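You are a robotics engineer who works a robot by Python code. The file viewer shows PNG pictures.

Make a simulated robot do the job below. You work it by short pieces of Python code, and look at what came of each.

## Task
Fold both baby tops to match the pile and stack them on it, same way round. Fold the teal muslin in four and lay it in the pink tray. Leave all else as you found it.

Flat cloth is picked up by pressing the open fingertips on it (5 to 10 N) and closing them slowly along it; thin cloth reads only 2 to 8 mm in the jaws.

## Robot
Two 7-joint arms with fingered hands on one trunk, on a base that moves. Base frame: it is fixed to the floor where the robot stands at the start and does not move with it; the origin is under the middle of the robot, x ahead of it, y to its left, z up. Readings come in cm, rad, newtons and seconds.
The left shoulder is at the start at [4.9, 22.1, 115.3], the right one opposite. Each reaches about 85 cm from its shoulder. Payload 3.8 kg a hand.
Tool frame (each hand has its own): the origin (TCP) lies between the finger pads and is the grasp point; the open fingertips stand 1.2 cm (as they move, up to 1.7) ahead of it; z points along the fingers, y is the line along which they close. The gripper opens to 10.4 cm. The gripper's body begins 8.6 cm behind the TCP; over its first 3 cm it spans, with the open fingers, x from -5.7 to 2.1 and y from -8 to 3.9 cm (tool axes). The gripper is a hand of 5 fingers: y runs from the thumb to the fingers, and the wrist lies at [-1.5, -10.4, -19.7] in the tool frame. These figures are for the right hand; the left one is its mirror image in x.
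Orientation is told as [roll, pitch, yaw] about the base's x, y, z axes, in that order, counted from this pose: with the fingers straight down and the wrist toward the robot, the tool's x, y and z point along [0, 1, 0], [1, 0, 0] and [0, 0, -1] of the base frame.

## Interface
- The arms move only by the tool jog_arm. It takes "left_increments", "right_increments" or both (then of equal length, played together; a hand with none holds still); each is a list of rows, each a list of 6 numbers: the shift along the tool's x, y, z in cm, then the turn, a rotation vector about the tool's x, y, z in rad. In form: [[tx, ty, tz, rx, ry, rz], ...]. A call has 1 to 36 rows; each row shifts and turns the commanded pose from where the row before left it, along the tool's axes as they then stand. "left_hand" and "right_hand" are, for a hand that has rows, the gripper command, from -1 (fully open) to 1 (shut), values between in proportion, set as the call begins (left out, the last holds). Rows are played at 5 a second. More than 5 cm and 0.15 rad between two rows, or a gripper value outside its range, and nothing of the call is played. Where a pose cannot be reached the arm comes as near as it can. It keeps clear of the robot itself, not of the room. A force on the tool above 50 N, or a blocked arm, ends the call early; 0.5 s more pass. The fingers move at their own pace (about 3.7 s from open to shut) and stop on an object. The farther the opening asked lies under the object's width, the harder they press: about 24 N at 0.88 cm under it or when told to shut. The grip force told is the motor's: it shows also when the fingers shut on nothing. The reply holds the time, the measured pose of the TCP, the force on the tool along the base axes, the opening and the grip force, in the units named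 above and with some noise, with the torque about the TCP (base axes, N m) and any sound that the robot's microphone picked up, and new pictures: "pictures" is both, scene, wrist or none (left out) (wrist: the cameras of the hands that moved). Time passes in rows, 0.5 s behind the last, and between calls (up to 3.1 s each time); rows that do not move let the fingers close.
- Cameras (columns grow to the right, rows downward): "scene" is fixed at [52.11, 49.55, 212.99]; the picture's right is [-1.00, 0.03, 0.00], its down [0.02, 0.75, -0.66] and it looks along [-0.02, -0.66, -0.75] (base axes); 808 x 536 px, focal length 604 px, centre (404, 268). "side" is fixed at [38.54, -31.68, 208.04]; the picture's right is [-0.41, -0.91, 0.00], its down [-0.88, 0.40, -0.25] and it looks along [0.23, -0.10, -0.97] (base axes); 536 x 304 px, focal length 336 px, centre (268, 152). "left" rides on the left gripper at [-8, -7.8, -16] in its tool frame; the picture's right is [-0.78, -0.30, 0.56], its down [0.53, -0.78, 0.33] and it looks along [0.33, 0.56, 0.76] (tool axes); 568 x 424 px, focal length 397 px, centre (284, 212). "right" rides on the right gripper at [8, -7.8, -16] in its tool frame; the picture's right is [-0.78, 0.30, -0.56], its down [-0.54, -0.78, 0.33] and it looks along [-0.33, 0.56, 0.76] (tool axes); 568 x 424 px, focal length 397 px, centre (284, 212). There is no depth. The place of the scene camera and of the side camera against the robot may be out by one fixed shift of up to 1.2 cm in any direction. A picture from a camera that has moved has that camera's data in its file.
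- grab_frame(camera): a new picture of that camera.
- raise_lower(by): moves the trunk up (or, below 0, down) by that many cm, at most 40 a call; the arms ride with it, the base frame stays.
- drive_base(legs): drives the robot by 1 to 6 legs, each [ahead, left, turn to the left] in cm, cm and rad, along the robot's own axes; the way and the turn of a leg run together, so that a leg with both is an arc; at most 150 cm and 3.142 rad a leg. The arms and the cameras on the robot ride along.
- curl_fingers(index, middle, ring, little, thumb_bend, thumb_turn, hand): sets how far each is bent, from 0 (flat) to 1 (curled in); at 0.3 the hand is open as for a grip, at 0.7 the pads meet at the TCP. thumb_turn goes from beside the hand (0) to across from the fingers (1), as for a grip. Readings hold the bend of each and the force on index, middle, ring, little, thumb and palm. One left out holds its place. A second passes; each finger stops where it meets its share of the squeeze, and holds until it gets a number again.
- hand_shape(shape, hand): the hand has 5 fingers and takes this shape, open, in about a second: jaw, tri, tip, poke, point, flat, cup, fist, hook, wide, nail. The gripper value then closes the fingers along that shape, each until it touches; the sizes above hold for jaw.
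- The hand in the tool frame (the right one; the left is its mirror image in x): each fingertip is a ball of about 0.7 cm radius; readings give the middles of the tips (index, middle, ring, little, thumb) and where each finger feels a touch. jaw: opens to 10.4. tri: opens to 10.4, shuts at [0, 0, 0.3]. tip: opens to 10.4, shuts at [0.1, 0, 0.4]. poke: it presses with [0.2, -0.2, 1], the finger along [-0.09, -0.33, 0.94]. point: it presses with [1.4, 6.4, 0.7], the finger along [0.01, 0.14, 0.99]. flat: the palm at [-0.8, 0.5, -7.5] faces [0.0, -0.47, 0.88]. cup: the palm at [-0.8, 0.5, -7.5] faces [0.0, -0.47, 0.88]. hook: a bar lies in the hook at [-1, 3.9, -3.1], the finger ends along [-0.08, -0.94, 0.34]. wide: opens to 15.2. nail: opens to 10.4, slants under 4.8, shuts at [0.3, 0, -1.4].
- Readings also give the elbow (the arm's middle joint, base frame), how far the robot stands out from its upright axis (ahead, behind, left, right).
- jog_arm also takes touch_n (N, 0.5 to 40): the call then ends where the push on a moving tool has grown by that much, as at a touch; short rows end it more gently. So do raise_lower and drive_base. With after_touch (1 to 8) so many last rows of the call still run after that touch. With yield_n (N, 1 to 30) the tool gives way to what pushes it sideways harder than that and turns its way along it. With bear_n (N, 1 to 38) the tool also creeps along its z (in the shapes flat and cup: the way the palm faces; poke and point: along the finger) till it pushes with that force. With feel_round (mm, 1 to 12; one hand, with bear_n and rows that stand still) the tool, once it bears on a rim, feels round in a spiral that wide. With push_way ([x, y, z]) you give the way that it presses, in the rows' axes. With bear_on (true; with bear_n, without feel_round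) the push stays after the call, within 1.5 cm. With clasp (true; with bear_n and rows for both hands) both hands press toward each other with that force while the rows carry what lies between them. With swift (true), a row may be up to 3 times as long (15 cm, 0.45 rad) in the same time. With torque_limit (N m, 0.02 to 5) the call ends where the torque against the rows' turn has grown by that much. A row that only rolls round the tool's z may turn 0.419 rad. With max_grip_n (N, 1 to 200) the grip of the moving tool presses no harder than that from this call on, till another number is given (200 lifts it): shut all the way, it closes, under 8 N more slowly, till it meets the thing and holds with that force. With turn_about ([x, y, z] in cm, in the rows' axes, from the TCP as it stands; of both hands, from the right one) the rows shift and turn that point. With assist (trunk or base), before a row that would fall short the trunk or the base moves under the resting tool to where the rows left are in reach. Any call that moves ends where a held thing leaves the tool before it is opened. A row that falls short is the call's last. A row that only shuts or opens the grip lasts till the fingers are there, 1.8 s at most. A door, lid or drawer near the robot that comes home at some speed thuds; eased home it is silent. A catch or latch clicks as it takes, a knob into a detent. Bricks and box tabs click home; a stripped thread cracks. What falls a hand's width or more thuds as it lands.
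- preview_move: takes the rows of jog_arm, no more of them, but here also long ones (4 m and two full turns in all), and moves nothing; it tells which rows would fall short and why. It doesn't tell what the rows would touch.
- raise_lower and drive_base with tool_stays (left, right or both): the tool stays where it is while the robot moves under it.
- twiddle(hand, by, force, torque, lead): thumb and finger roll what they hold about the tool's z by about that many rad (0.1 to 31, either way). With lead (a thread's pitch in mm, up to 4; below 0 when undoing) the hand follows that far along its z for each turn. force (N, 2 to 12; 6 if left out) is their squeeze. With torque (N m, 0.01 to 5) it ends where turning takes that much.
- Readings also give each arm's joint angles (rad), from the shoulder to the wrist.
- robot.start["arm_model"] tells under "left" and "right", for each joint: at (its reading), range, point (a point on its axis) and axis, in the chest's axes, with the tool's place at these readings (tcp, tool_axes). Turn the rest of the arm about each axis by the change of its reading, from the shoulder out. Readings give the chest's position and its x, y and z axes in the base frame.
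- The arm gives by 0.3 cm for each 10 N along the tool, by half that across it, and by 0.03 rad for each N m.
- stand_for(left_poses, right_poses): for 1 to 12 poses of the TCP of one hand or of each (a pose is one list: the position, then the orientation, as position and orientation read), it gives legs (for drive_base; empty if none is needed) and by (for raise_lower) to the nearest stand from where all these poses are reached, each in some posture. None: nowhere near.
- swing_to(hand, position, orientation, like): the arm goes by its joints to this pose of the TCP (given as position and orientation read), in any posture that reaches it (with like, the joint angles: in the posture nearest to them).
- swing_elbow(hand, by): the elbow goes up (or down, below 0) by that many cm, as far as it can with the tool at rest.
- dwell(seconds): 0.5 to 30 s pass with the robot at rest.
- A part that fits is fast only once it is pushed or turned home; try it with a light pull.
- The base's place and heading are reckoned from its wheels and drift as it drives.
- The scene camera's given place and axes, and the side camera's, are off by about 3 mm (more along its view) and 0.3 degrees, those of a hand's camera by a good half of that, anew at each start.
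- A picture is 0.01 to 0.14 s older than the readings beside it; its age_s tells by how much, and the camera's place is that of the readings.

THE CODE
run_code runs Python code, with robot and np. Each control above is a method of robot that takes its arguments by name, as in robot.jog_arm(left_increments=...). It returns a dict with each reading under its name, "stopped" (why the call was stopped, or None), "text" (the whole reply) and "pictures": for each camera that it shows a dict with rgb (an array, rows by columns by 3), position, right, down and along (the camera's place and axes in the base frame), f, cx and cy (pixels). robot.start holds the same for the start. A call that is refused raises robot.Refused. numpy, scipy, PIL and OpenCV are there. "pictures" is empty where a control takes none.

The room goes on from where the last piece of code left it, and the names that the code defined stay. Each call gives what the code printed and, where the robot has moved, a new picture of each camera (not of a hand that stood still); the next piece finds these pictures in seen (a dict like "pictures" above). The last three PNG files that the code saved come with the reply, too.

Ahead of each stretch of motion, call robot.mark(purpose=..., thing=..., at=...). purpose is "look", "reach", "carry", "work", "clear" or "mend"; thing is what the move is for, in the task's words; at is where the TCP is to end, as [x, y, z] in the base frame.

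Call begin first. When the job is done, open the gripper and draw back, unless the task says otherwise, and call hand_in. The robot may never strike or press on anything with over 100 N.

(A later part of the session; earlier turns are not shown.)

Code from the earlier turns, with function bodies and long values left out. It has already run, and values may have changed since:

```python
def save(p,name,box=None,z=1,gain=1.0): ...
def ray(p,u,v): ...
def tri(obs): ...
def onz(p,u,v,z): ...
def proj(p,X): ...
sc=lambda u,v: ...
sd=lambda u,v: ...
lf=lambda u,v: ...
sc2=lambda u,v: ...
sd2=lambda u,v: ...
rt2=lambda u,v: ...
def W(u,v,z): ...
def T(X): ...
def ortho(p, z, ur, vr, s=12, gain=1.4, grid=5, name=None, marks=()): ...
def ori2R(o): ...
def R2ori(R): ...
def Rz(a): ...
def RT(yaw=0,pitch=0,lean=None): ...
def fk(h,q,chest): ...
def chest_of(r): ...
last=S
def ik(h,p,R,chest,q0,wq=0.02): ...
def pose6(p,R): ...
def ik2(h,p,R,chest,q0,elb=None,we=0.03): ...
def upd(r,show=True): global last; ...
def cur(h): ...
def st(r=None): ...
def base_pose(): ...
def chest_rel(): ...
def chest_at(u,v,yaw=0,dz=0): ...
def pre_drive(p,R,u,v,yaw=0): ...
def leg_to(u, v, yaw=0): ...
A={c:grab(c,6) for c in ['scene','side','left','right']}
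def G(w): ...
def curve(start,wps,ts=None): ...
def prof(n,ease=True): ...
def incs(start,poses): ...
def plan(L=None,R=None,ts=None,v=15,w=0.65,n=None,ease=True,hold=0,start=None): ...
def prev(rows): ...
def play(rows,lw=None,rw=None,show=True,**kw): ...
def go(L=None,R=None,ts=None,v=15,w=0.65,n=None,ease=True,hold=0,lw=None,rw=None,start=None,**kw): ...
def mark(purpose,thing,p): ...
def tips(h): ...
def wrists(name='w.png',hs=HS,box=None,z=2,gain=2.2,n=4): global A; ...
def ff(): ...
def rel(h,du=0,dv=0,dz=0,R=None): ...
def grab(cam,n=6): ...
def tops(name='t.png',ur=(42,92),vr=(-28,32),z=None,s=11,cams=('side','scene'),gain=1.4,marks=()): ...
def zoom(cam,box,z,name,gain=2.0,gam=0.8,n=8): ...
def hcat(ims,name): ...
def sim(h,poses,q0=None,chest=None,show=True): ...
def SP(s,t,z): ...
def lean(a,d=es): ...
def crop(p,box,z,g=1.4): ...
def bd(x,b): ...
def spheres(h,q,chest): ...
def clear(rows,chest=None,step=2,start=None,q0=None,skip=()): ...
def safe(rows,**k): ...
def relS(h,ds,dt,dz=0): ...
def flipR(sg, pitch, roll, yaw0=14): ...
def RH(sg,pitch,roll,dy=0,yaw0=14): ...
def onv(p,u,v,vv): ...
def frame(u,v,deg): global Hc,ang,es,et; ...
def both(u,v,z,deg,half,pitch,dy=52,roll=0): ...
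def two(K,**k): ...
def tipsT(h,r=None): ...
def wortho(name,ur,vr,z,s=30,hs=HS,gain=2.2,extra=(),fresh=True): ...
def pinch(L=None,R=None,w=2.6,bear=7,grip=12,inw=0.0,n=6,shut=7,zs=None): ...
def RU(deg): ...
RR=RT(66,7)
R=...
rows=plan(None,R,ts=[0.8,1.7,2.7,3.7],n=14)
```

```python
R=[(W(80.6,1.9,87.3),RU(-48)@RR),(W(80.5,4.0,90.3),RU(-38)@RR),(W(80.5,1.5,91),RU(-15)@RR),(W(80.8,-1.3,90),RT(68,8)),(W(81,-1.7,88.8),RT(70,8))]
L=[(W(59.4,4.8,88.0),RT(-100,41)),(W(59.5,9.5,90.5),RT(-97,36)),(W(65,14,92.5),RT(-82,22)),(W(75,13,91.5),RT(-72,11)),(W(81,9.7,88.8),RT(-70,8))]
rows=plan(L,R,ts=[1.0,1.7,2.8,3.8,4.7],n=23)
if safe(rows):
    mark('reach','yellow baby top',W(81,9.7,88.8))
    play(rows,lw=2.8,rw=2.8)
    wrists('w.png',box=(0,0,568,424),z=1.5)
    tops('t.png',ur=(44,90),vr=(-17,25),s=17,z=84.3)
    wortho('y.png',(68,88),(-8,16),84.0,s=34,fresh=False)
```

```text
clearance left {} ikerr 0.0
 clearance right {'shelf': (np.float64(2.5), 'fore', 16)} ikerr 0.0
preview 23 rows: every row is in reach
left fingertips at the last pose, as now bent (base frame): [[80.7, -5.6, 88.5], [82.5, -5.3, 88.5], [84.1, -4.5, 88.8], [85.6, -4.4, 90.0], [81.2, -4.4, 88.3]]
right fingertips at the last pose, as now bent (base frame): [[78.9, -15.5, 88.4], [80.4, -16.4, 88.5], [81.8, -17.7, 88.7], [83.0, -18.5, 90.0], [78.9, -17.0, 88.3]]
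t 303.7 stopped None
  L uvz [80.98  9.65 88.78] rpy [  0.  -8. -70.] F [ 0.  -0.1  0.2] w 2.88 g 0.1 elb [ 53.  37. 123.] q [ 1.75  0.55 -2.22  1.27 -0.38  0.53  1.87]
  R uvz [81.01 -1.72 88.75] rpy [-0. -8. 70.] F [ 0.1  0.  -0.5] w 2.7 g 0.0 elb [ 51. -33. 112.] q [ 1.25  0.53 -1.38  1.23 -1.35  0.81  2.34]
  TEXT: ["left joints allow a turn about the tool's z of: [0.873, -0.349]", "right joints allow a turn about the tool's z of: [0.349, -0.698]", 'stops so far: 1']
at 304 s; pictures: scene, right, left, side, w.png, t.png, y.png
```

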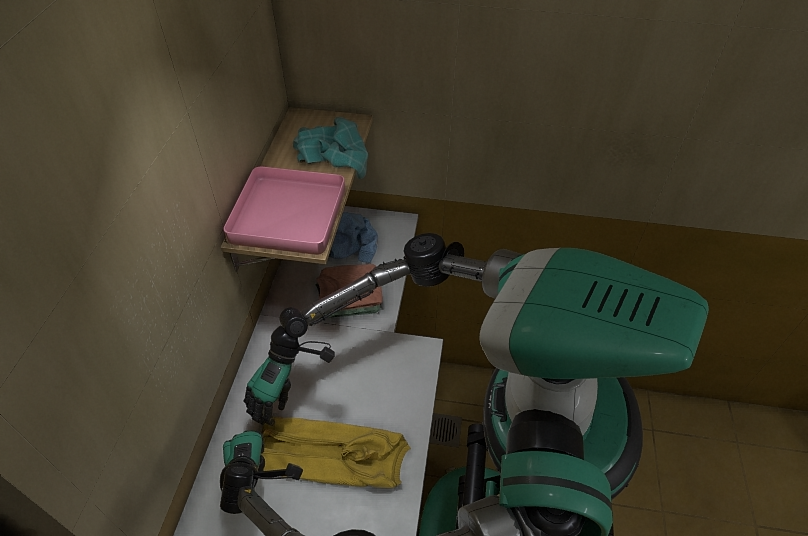

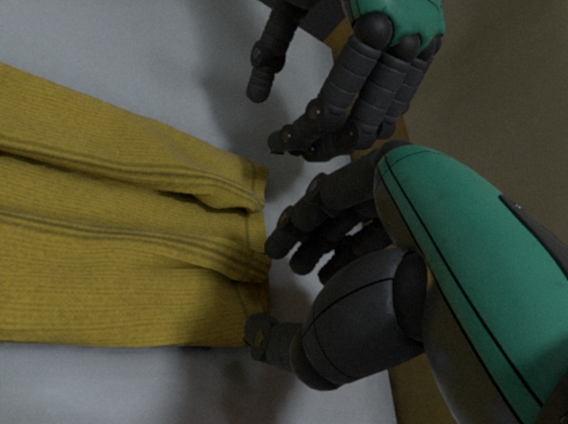

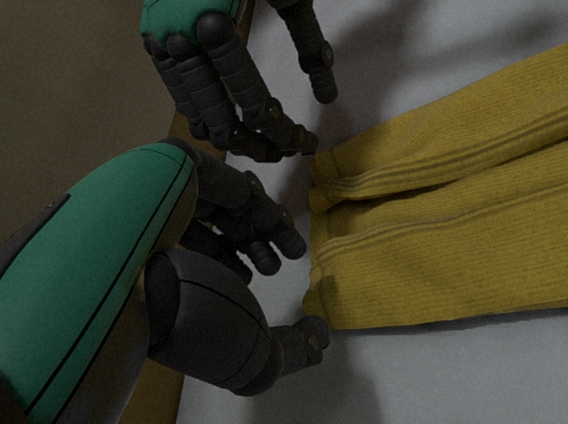

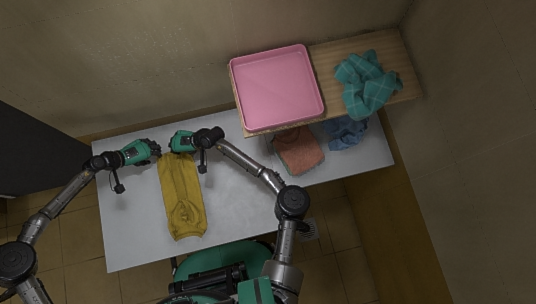

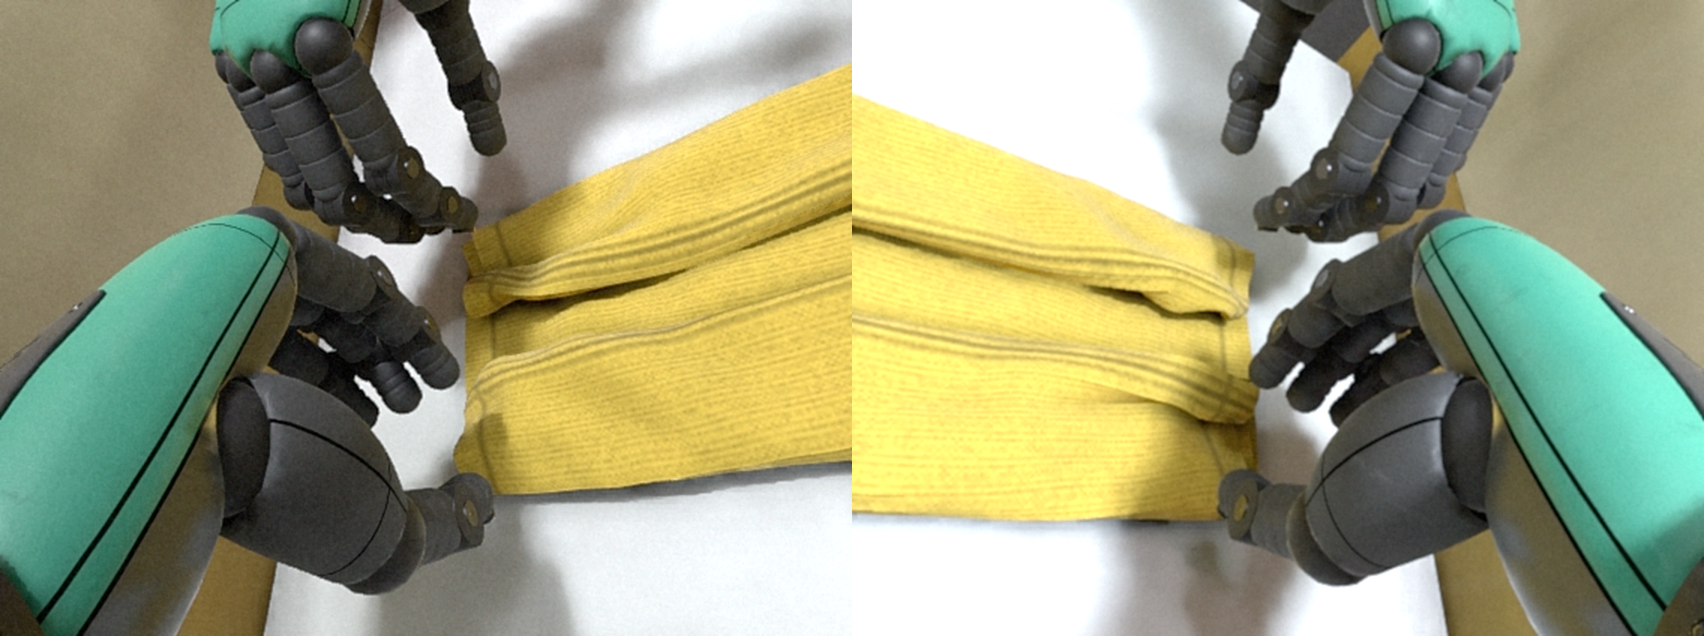

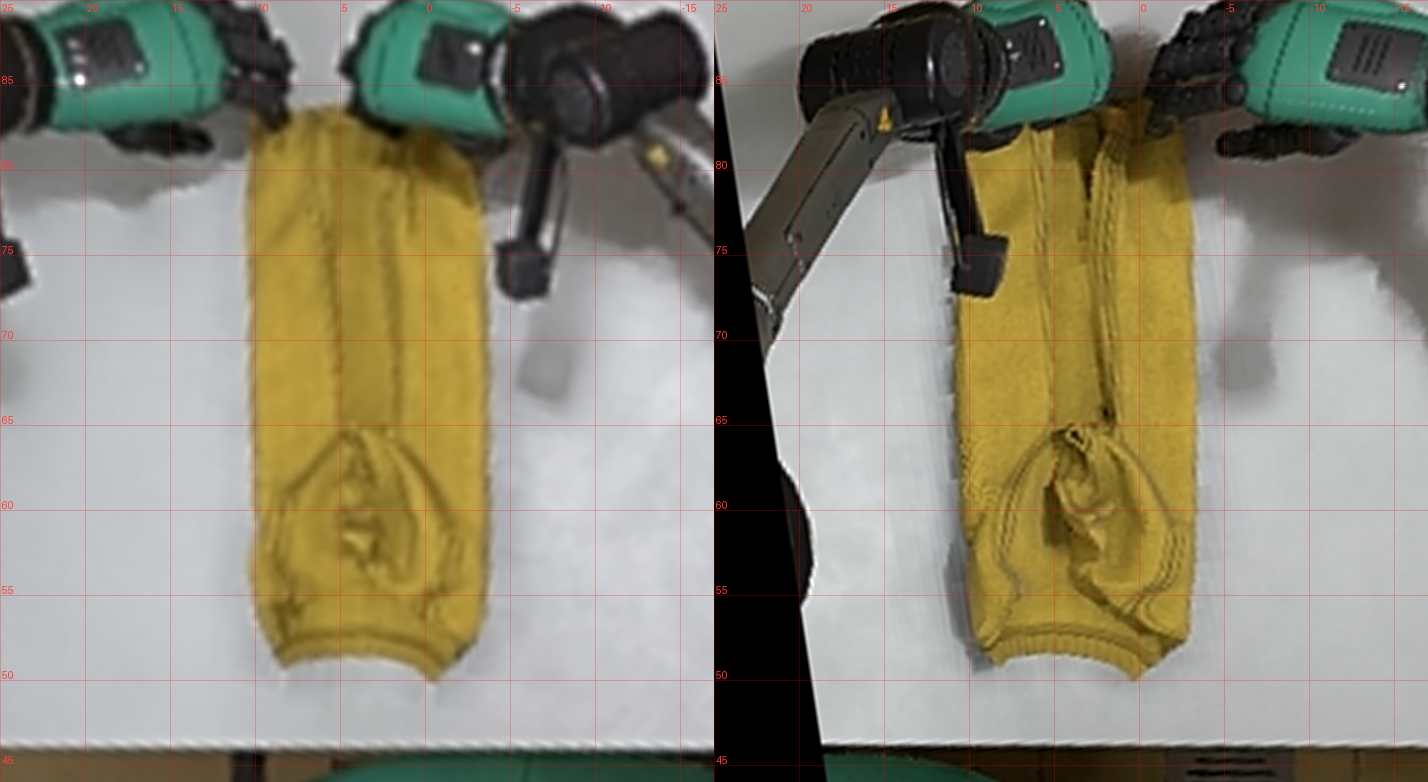

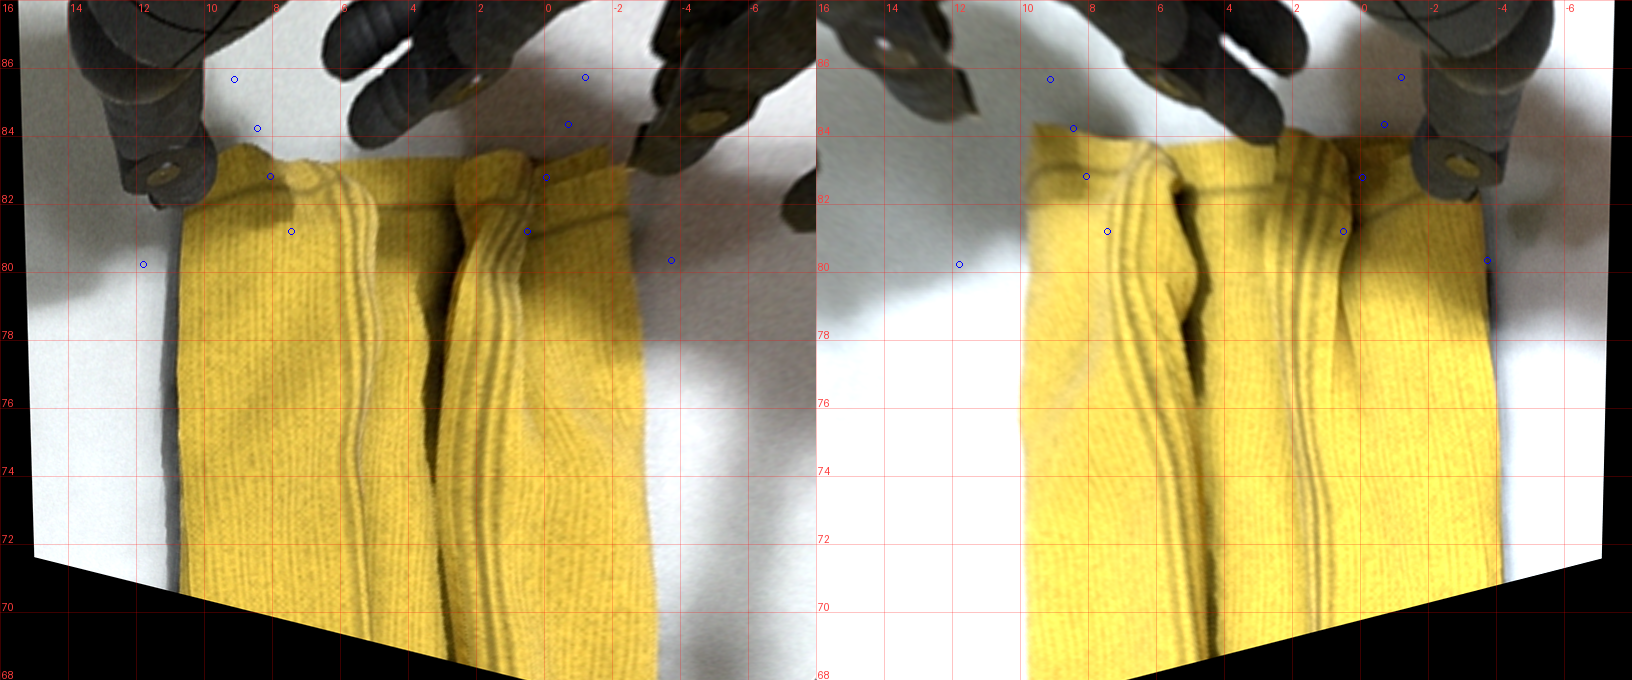

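```python
A['scene']=grab('scene',24);A['side']=grab('side',24)
hcat([ortho(A['side'],85,(48,68),(-6,13),40,1.6),ortho(A['scene'],85,(48,68),(-6,13),40,1.6)],'t.png')
```

```text
at 304 s; pictures: t.png
```

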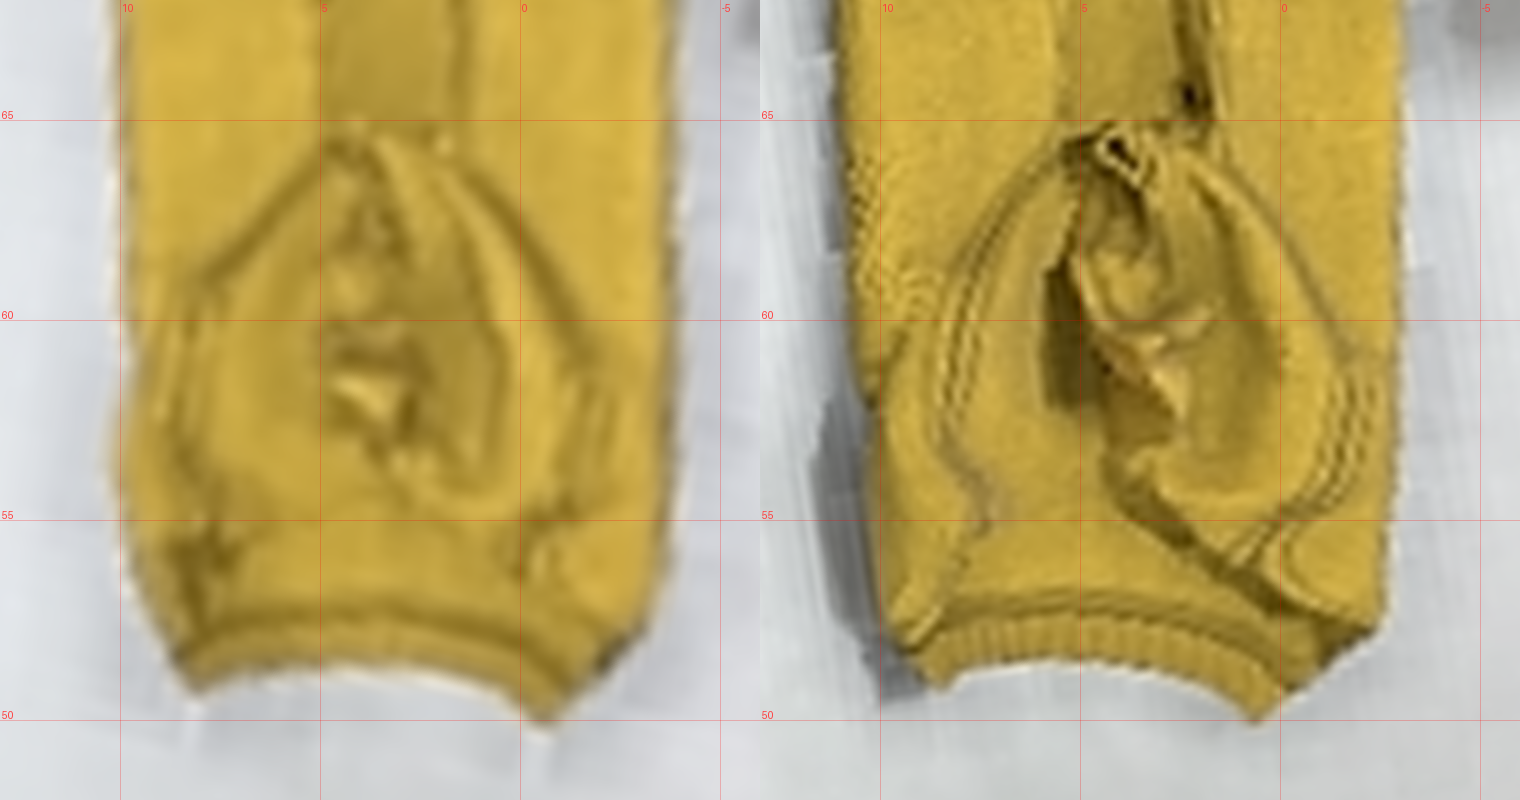

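```python
Rc=RT(-90,-14)
L=[(W(70,7,92.5),RT(-80,-2)),(W(59.5,3.1,90.5),Rc),(W(58.7,3.0,86.9),Rc),(W(58.7,6.3,86.9),Rc),(W(58.7,9.6,87.4),RT(-90,-10)),(W(62,11.5,91),RT(-84,0)),(W(74,11,91),RT(-74,7)),(W(81,9.6,88.3),RT(-70,8))]
rows=plan(L,None,ts=[1,2,2.7,3.4,4.1,4.8,5.8,6.7],n=33)
if safe(rows):
    mark('work','yellow baby top',W(58.7,9.6,87.4))
    play(rows)
    A['scene']=grab('scene',12);A['side']=grab('side',12)
    hcat([ortho(A['side'],84.5,(46,88),(-9,16),22,1.6),ortho(A['scene'],84.5,(46,88),(-9,16),22,1.6)],'t.png')
    wortho('y.png',(68,88),(-8,16),84.0,s=34)
```

```text
clearance left {} ikerr 0.0
preview 33 rows: every row is in reach
left fingertips at the last pose, as now bent (base frame): [[81.1, -7.4, 88.3], [82.8, -7.1, 88.2], [84.4, -6.9, 88.7], [85.9, -6.5, 89.9], [81.0, -3.0, 87.7]]
t 310.7 stopped None
  L uvz [81.    9.56 88.27] rpy [ -0.  -8. -70.] F [0.3 0.1 0.5] w 2.88 g 0.1 elb [ 52.  38. 119.] q [ 1.59  0.61 -1.96  1.26 -0.73  0.6   2.06]
  R uvz [81.01 -1.7  88.75] rpy [-0. -8. 70.] F [ 0.1  0.1 -0.7] w 2.7 g 0.0 elb [ 51. -33. 112.] q [ 1.25  0.53 -1.38  1.23 -1.35  0.81  2.35]
  TEXT: ["left joints allow a turn about the tool's z of: [0.873, -0.524]", 'stops so far: 1']
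at 311 s; pictures: scene, left, side, t.png, y.png
```

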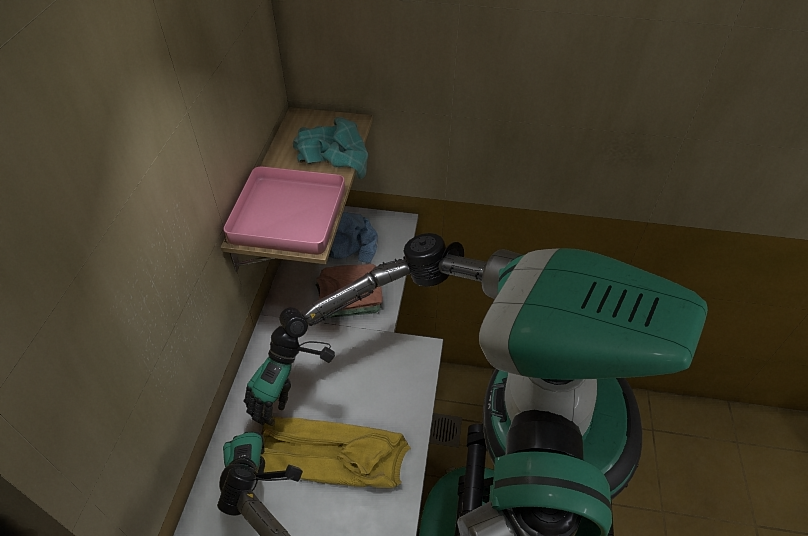

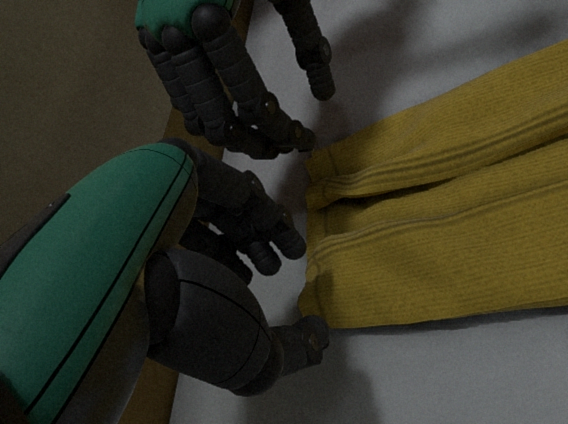

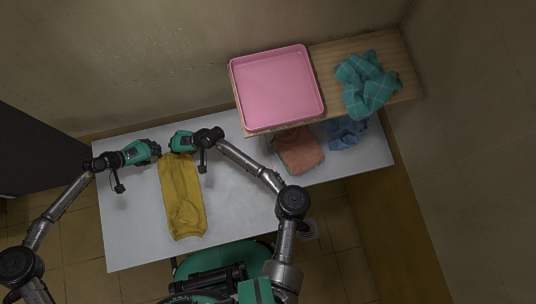

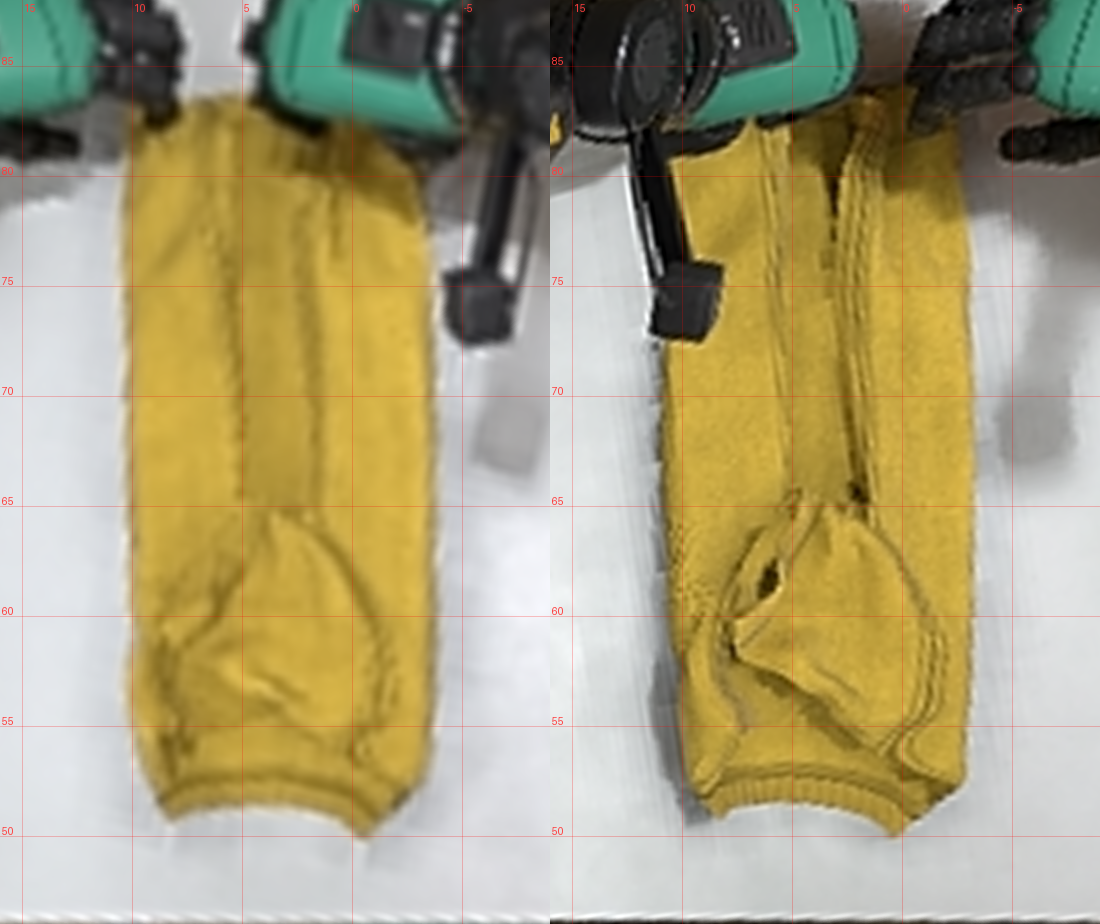

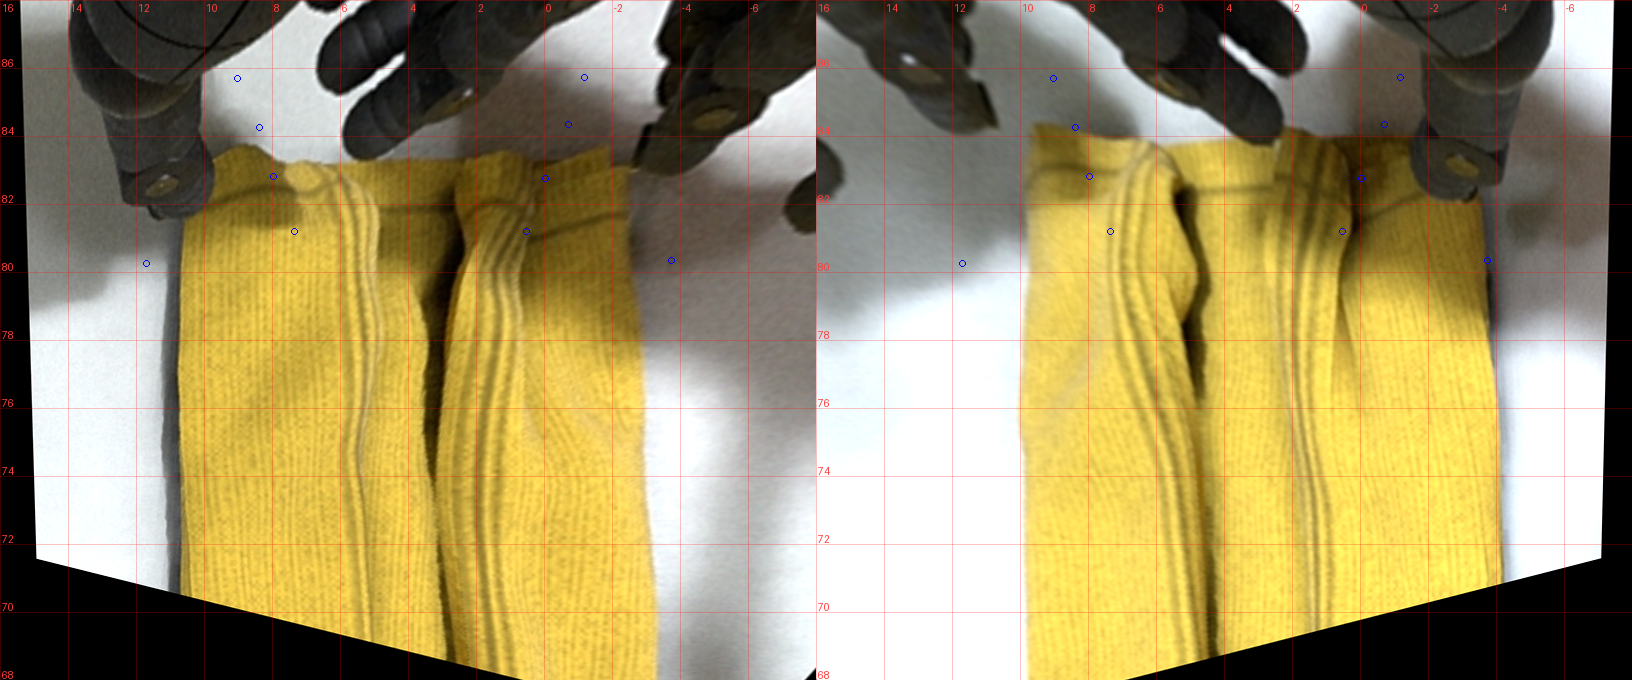

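```python
K=[(80.6,3.5,87,0,5.2,8,70,2),(77.3,3.5,92.8,0,5.2,8,70,12),(70.5,3.5,96,0,5.2,8,70,24),(63,3.5,94.3,0,5.2,8,70,36),(57.5,3.5,89,0,5.2,8,70,48)]
ok=safe(two([(81,3.5,84.3,0,5.2,8,70,0)]+K,v=13))
if ok:
    mark('reach','yellow baby top',W(81,9.4,84.3))
    pinch([(W(81,9.4,85),RT(-70,8))],[(W(81.2,-2.4,85),RT(70,8))],w=2.8,n=6,bear=6,grip=10,inw=0.8)
    print(last['left_fingertips'],last['right_fingertips'])
    wrists('w.png',box=(0,0,568,424),z=1.5)
```

```text
clearance left {} ikerr 0.0
 clearance right {} ikerr 0.0
preview 22 rows: every row is in reach
left fingertips at the last pose, as now bent (base frame): [[57.9, -4.1, 89.0], [59.0, -3.7, 90.2], [59.8, -3.3, 91.6], [59.9, -2.7, 93.4], [58.4, 0.2, 88.0]]
right fingertips at the last pose, as now bent (base frame): [[56.8, -9.9, 89.1], [57.7, -10.7, 90.3], [58.4, -11.4, 91.7], [58.3, -11.9, 93.6], [55.8, -14.0, 88.1]]
contact {'left': (array([81.01,  9.31, 83.93]), 2.85), 'right': (array([81.21, -2.19, 84.09]), 2.64)}
t 316.1 stopped None
  L uvz [81.33  8.5  83.8 ] rpy [  0.  -8. -70.] F [-0.4  1.4  7.1] w 0.0 g 10.1 elb [ 53.  36. 116.] q [ 1.48  0.54 -1.93  1.15 -0.71  0.56  1.98]
  R uvz [81.49 -1.48 84.08] rpy [-0. -8. 70.] F [-1.  -1.1  4.7] w 0.0 g 9.8 elb [ 51. -31. 110.] q [ 1.18  0.46 -1.38  1.1  -1.33  0.76  2.23]
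  TEXT: ["left joints allow a turn about the tool's z of: [0.698, -0.524]", "right joints allow a turn about the tool's z of: [0.349, -0.524]", 'stops so far: 1']
[[-0.81, 0.39, 0.51], [1.04, 0.05, 0.35], [2.69, 0.01, 0.01], [4.32, 0.26, -1.15], [-0.08, -0.85, 0.43]] [[0.79, 0.59, 0.51], [-1.12, 0.66, 0.49], [-2.83, 0.1, 0.06], [-4.38, 0.22, -1.31], [-0.02, -0.87, 0.41]]
at 316 s; pictures: scene, right, left, side, w.png
```

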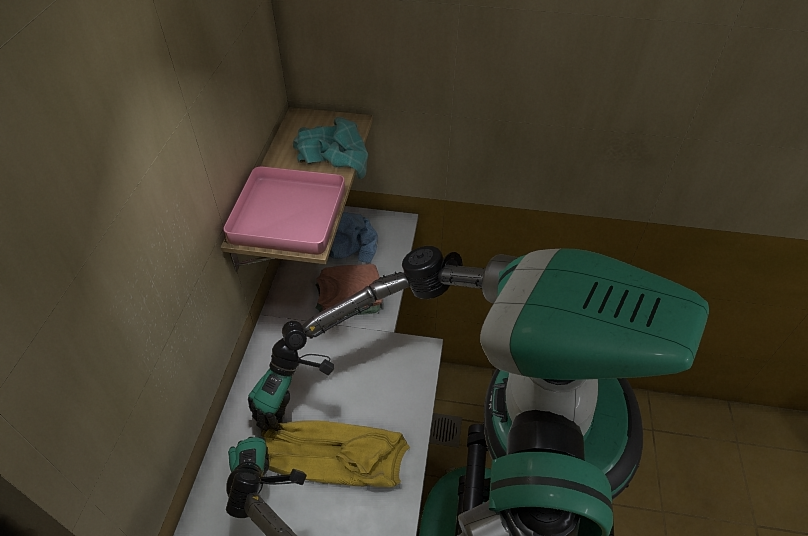

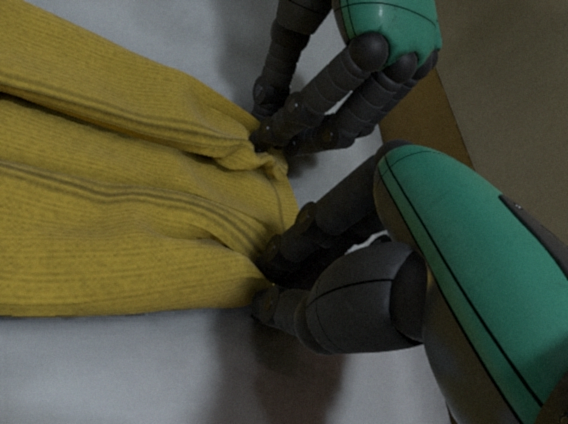

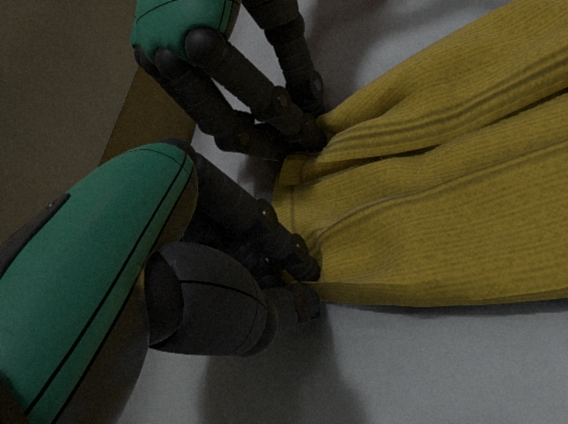

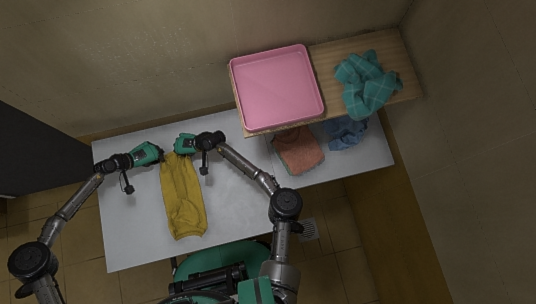

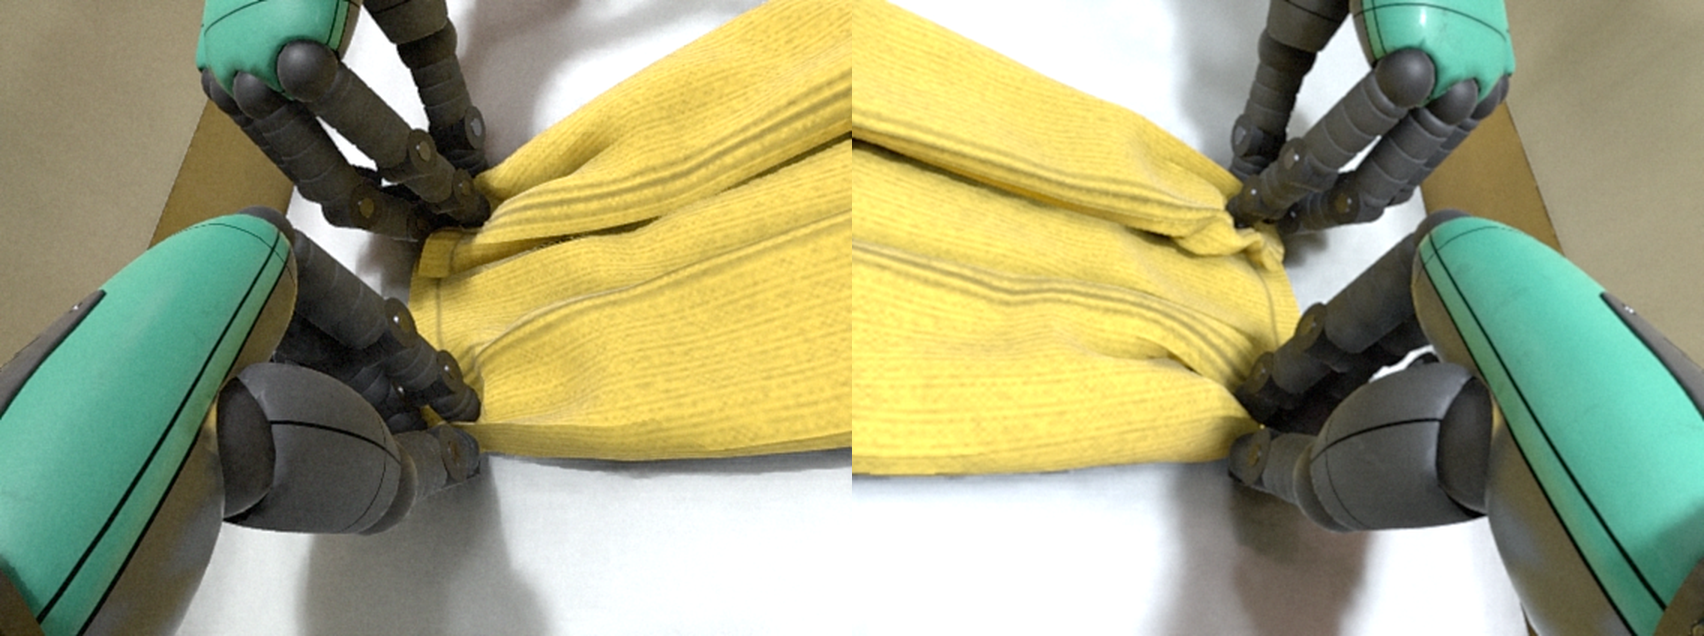

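```python
rows=two([(81,3.5,86.8,0,5.1,8,70,2),(77.6,3.5,92.6,0,5.2,8,70,12),(71,3.5,96,0,5.3,8,70,24)],v=12)
if safe(rows):
    mark('work','yellow baby top',W(57.5,8.8,89))
    play(rows)
    print(last['left_fingertips'],last['right_fingertips'])
    wrists('w.png',box=(0,0,568,424),z=1.5)
    tops('t.png',ur=(44,90),vr=(-17,25),s=17,z=84.3)
```

```text
clearance left {} ikerr 0.0
 clearance right {} ikerr 0.0
preview 13 rows: every row is in reach
left fingertips at the last pose, as now bent (base frame): [[71.0, -4.9, 95.1], [72.6, -4.1, 95.8], [73.9, -3.7, 96.7], [74.9, -3.3, 98.4], [71.5, -3.5, 95.1]]
right fingertips at the last pose, as now bent (base frame): [[69.5, -13.7, 95.2], [70.9, -14.6, 95.9], [71.9, -15.9, 96.7], [72.5, -16.6, 98.6], [69.4, -15.4, 95.2]]
t 319.2 stopped None
  L uvz [71.03  8.84 95.62] rpy [ 23. -15. -75.] F [ 0.8 -0.5  0.6] w 0.0 g 9.6 elb [ 47.  43. 131.] q [ 2.21  0.78 -2.57  2.1  -0.48 -0.17  1.77]
  R uvz [71.1  -1.83 95.72] rpy [-23. -15.  75.] F [ 0.1  0.  -0.8] w 0.0 g 9.9 elb [ 43. -42. 113.] q [ 1.15  0.95 -1.35  2.07 -2.17  0.58  2.99]
  TEXT: ["left joints allow a turn about the tool's z of: [4.887, -2.618]", "right joints allow a turn about the tool's z of: [0.0, -5.061]", 'stops so far: 1']
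[[-0.83, 0.57, 0.51], [1.04, 0.05, 0.35], [2.69, 0.01, 0.01], [4.32, 0.26, -1.15], [-0.07, -0.72, 0.28]] [[0.79, 0.59, 0.51], [-1.16, 0.62, 0.53], [-2.83, 0.1, 0.06], [-4.38, 0.22, -1.31], [-0.02, -0.87, 0.41]]
at 319 s; pictures: scene, right, left, side, w.png, t.png
```

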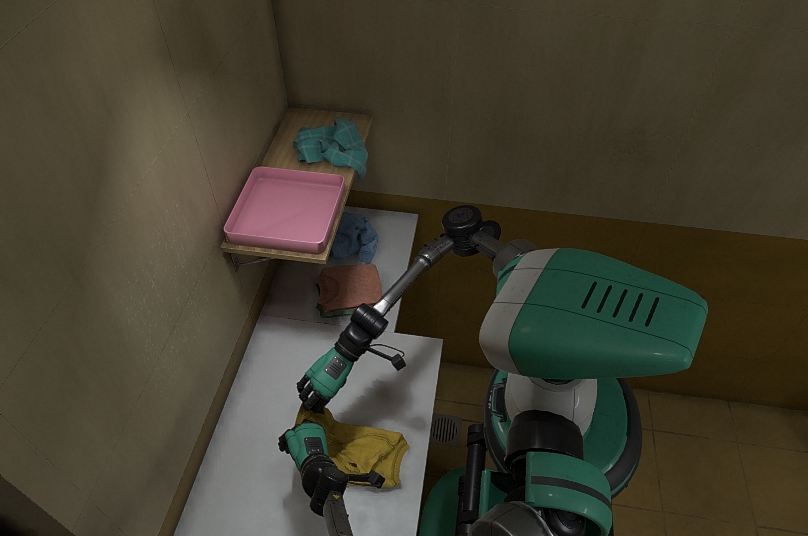

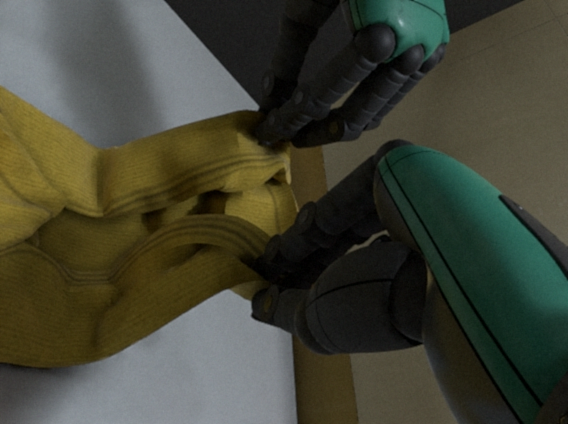

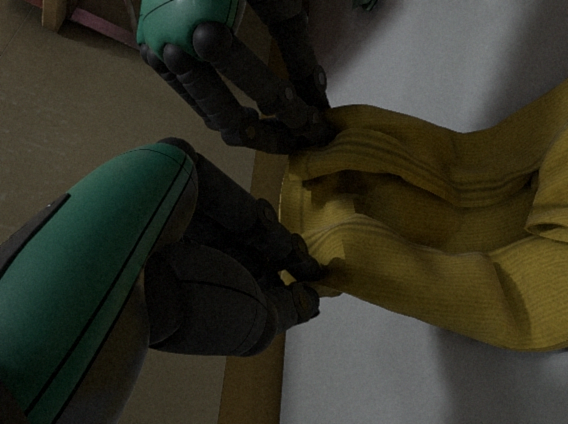

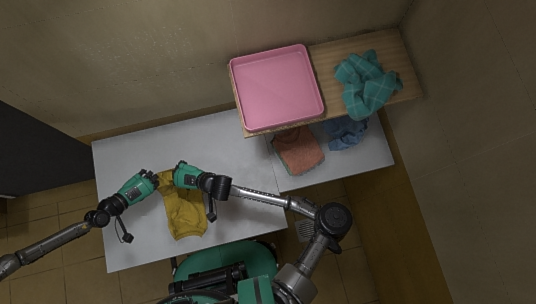

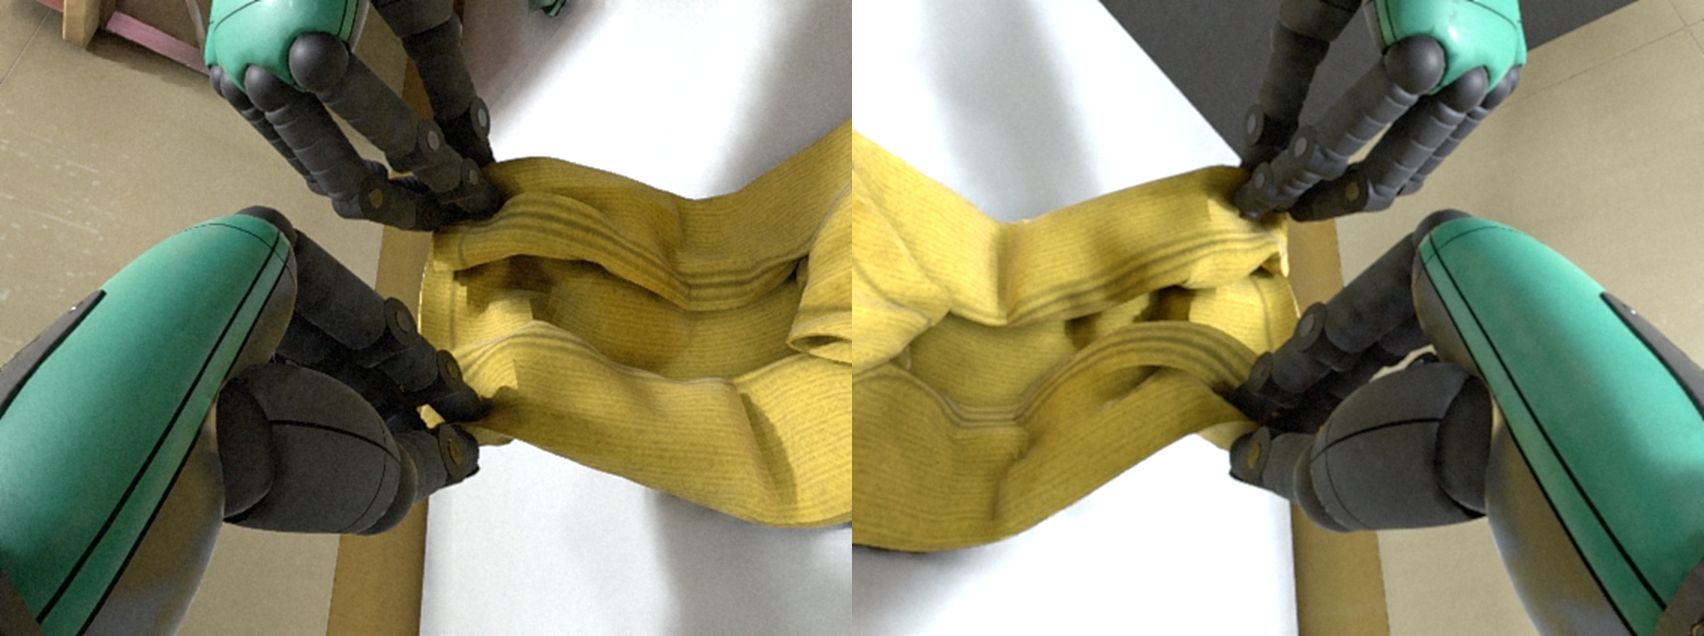

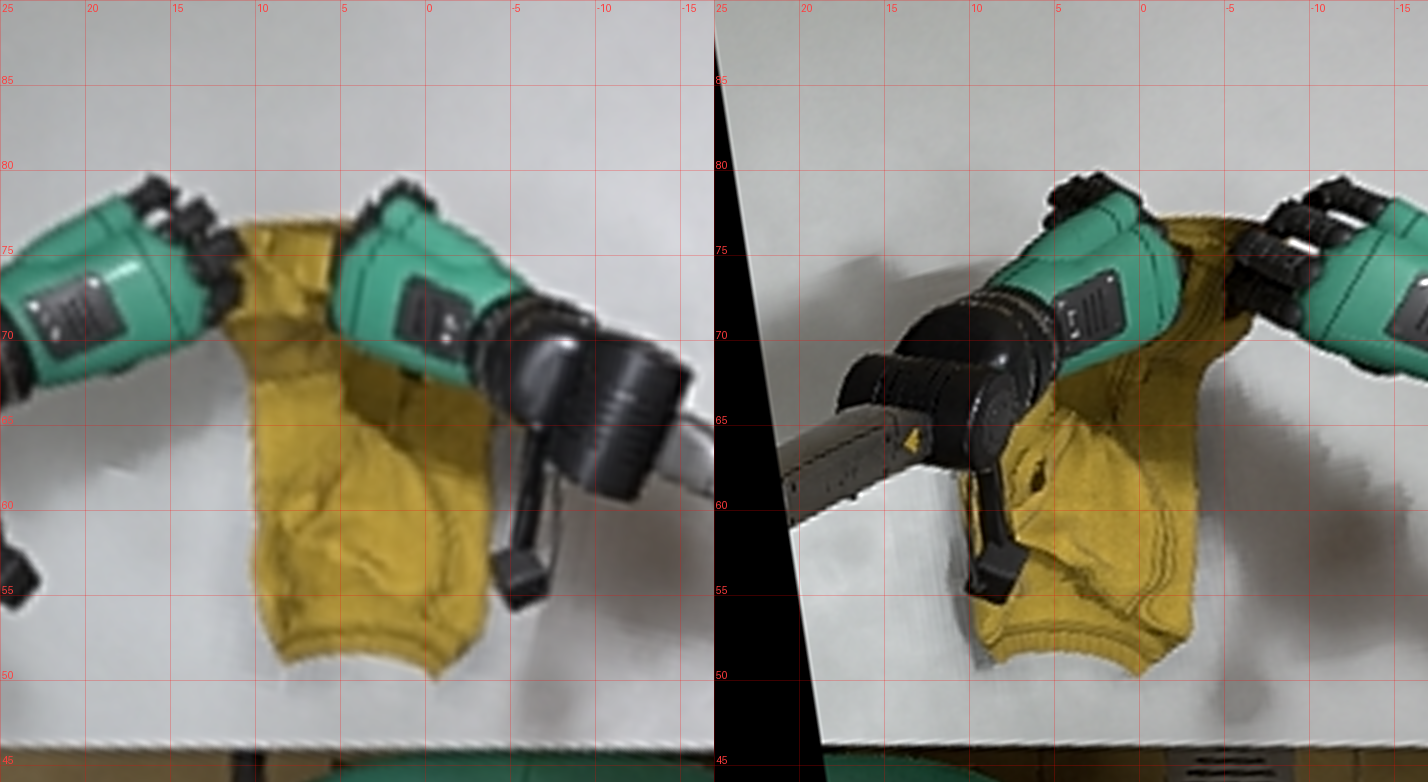

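```python
rows=two([(63.3,3.5,94.6,0,5.3,8,70,36),(57.5,3.5,89,0,5.4,8,70,48)],v=10)
if safe(rows):
    play(rows)
    print(last['left_fingertips'],last['right_fingertips'])
    wrists('w.png',box=(0,0,568,424),z=1.5)
    tops('t.png',ur=(44,76),vr=(-12,20),s=24,z=85)
```

```text
clearance left {} ikerr 0.0
 clearance right {} ikerr 0.0
preview 12 rows: every row is in reach
left fingertips at the last pose, as now bent (base frame): [[57.9, -2.5, 88.4], [59.2, -1.6, 89.6], [60.0, -1.0, 90.9], [60.2, -0.6, 92.9], [58.4, -1.1, 88.5]]
right fingertips at the last pose, as now bent (base frame): [[56.4, -11.4, 88.4], [57.4, -12.3, 89.7], [57.9, -13.4, 90.9], [57.6, -14.0, 92.9], [56.3, -13.1, 88.4]]
t 322.4 stopped None
  L uvz [57.46  8.9  89.07] rpy [ 48. -20. -82.] F [ 0.3 -0.6  0.3] w 0.0 g 10.3 elb [ 39.  50. 115.] q [ 1.3   1.18 -2.23  2.42 -0.95 -0.72  1.1 ]
  R uvz [57.45 -1.93 89.01] rpy [-48. -20.  83.] F [ 0.1 -0.1 -0.7] w 0.0 g 9.9 elb [ 18. -37.  99.] q [-0.39  0.66 -0.48  2.4  -2.85  0.38  2.31]
  TEXT: ["left joints allow a turn about the tool's z of: [4.014, -3.665]", "right joints allow a turn about the tool's z of: [0.873, -4.189]", 'stops so far: 1']
[[-0.83, 0.57, 0.51], [1.04, 0.05, 0.35], [2.69, 0.01, 0.01], [4.32, 0.26, -1.15], [-0.07, -0.72, 0.28]] [[0.79, 0.59, 0.51], [-1.18, 0.76, 0.54], [-2.83, 0.1, 0.06], [-4.38, 0.22, -1.31], [-0.02, -0.87, 0.41]]
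at 323 s; pictures: scene, right, left, side, w.png, t.png
```

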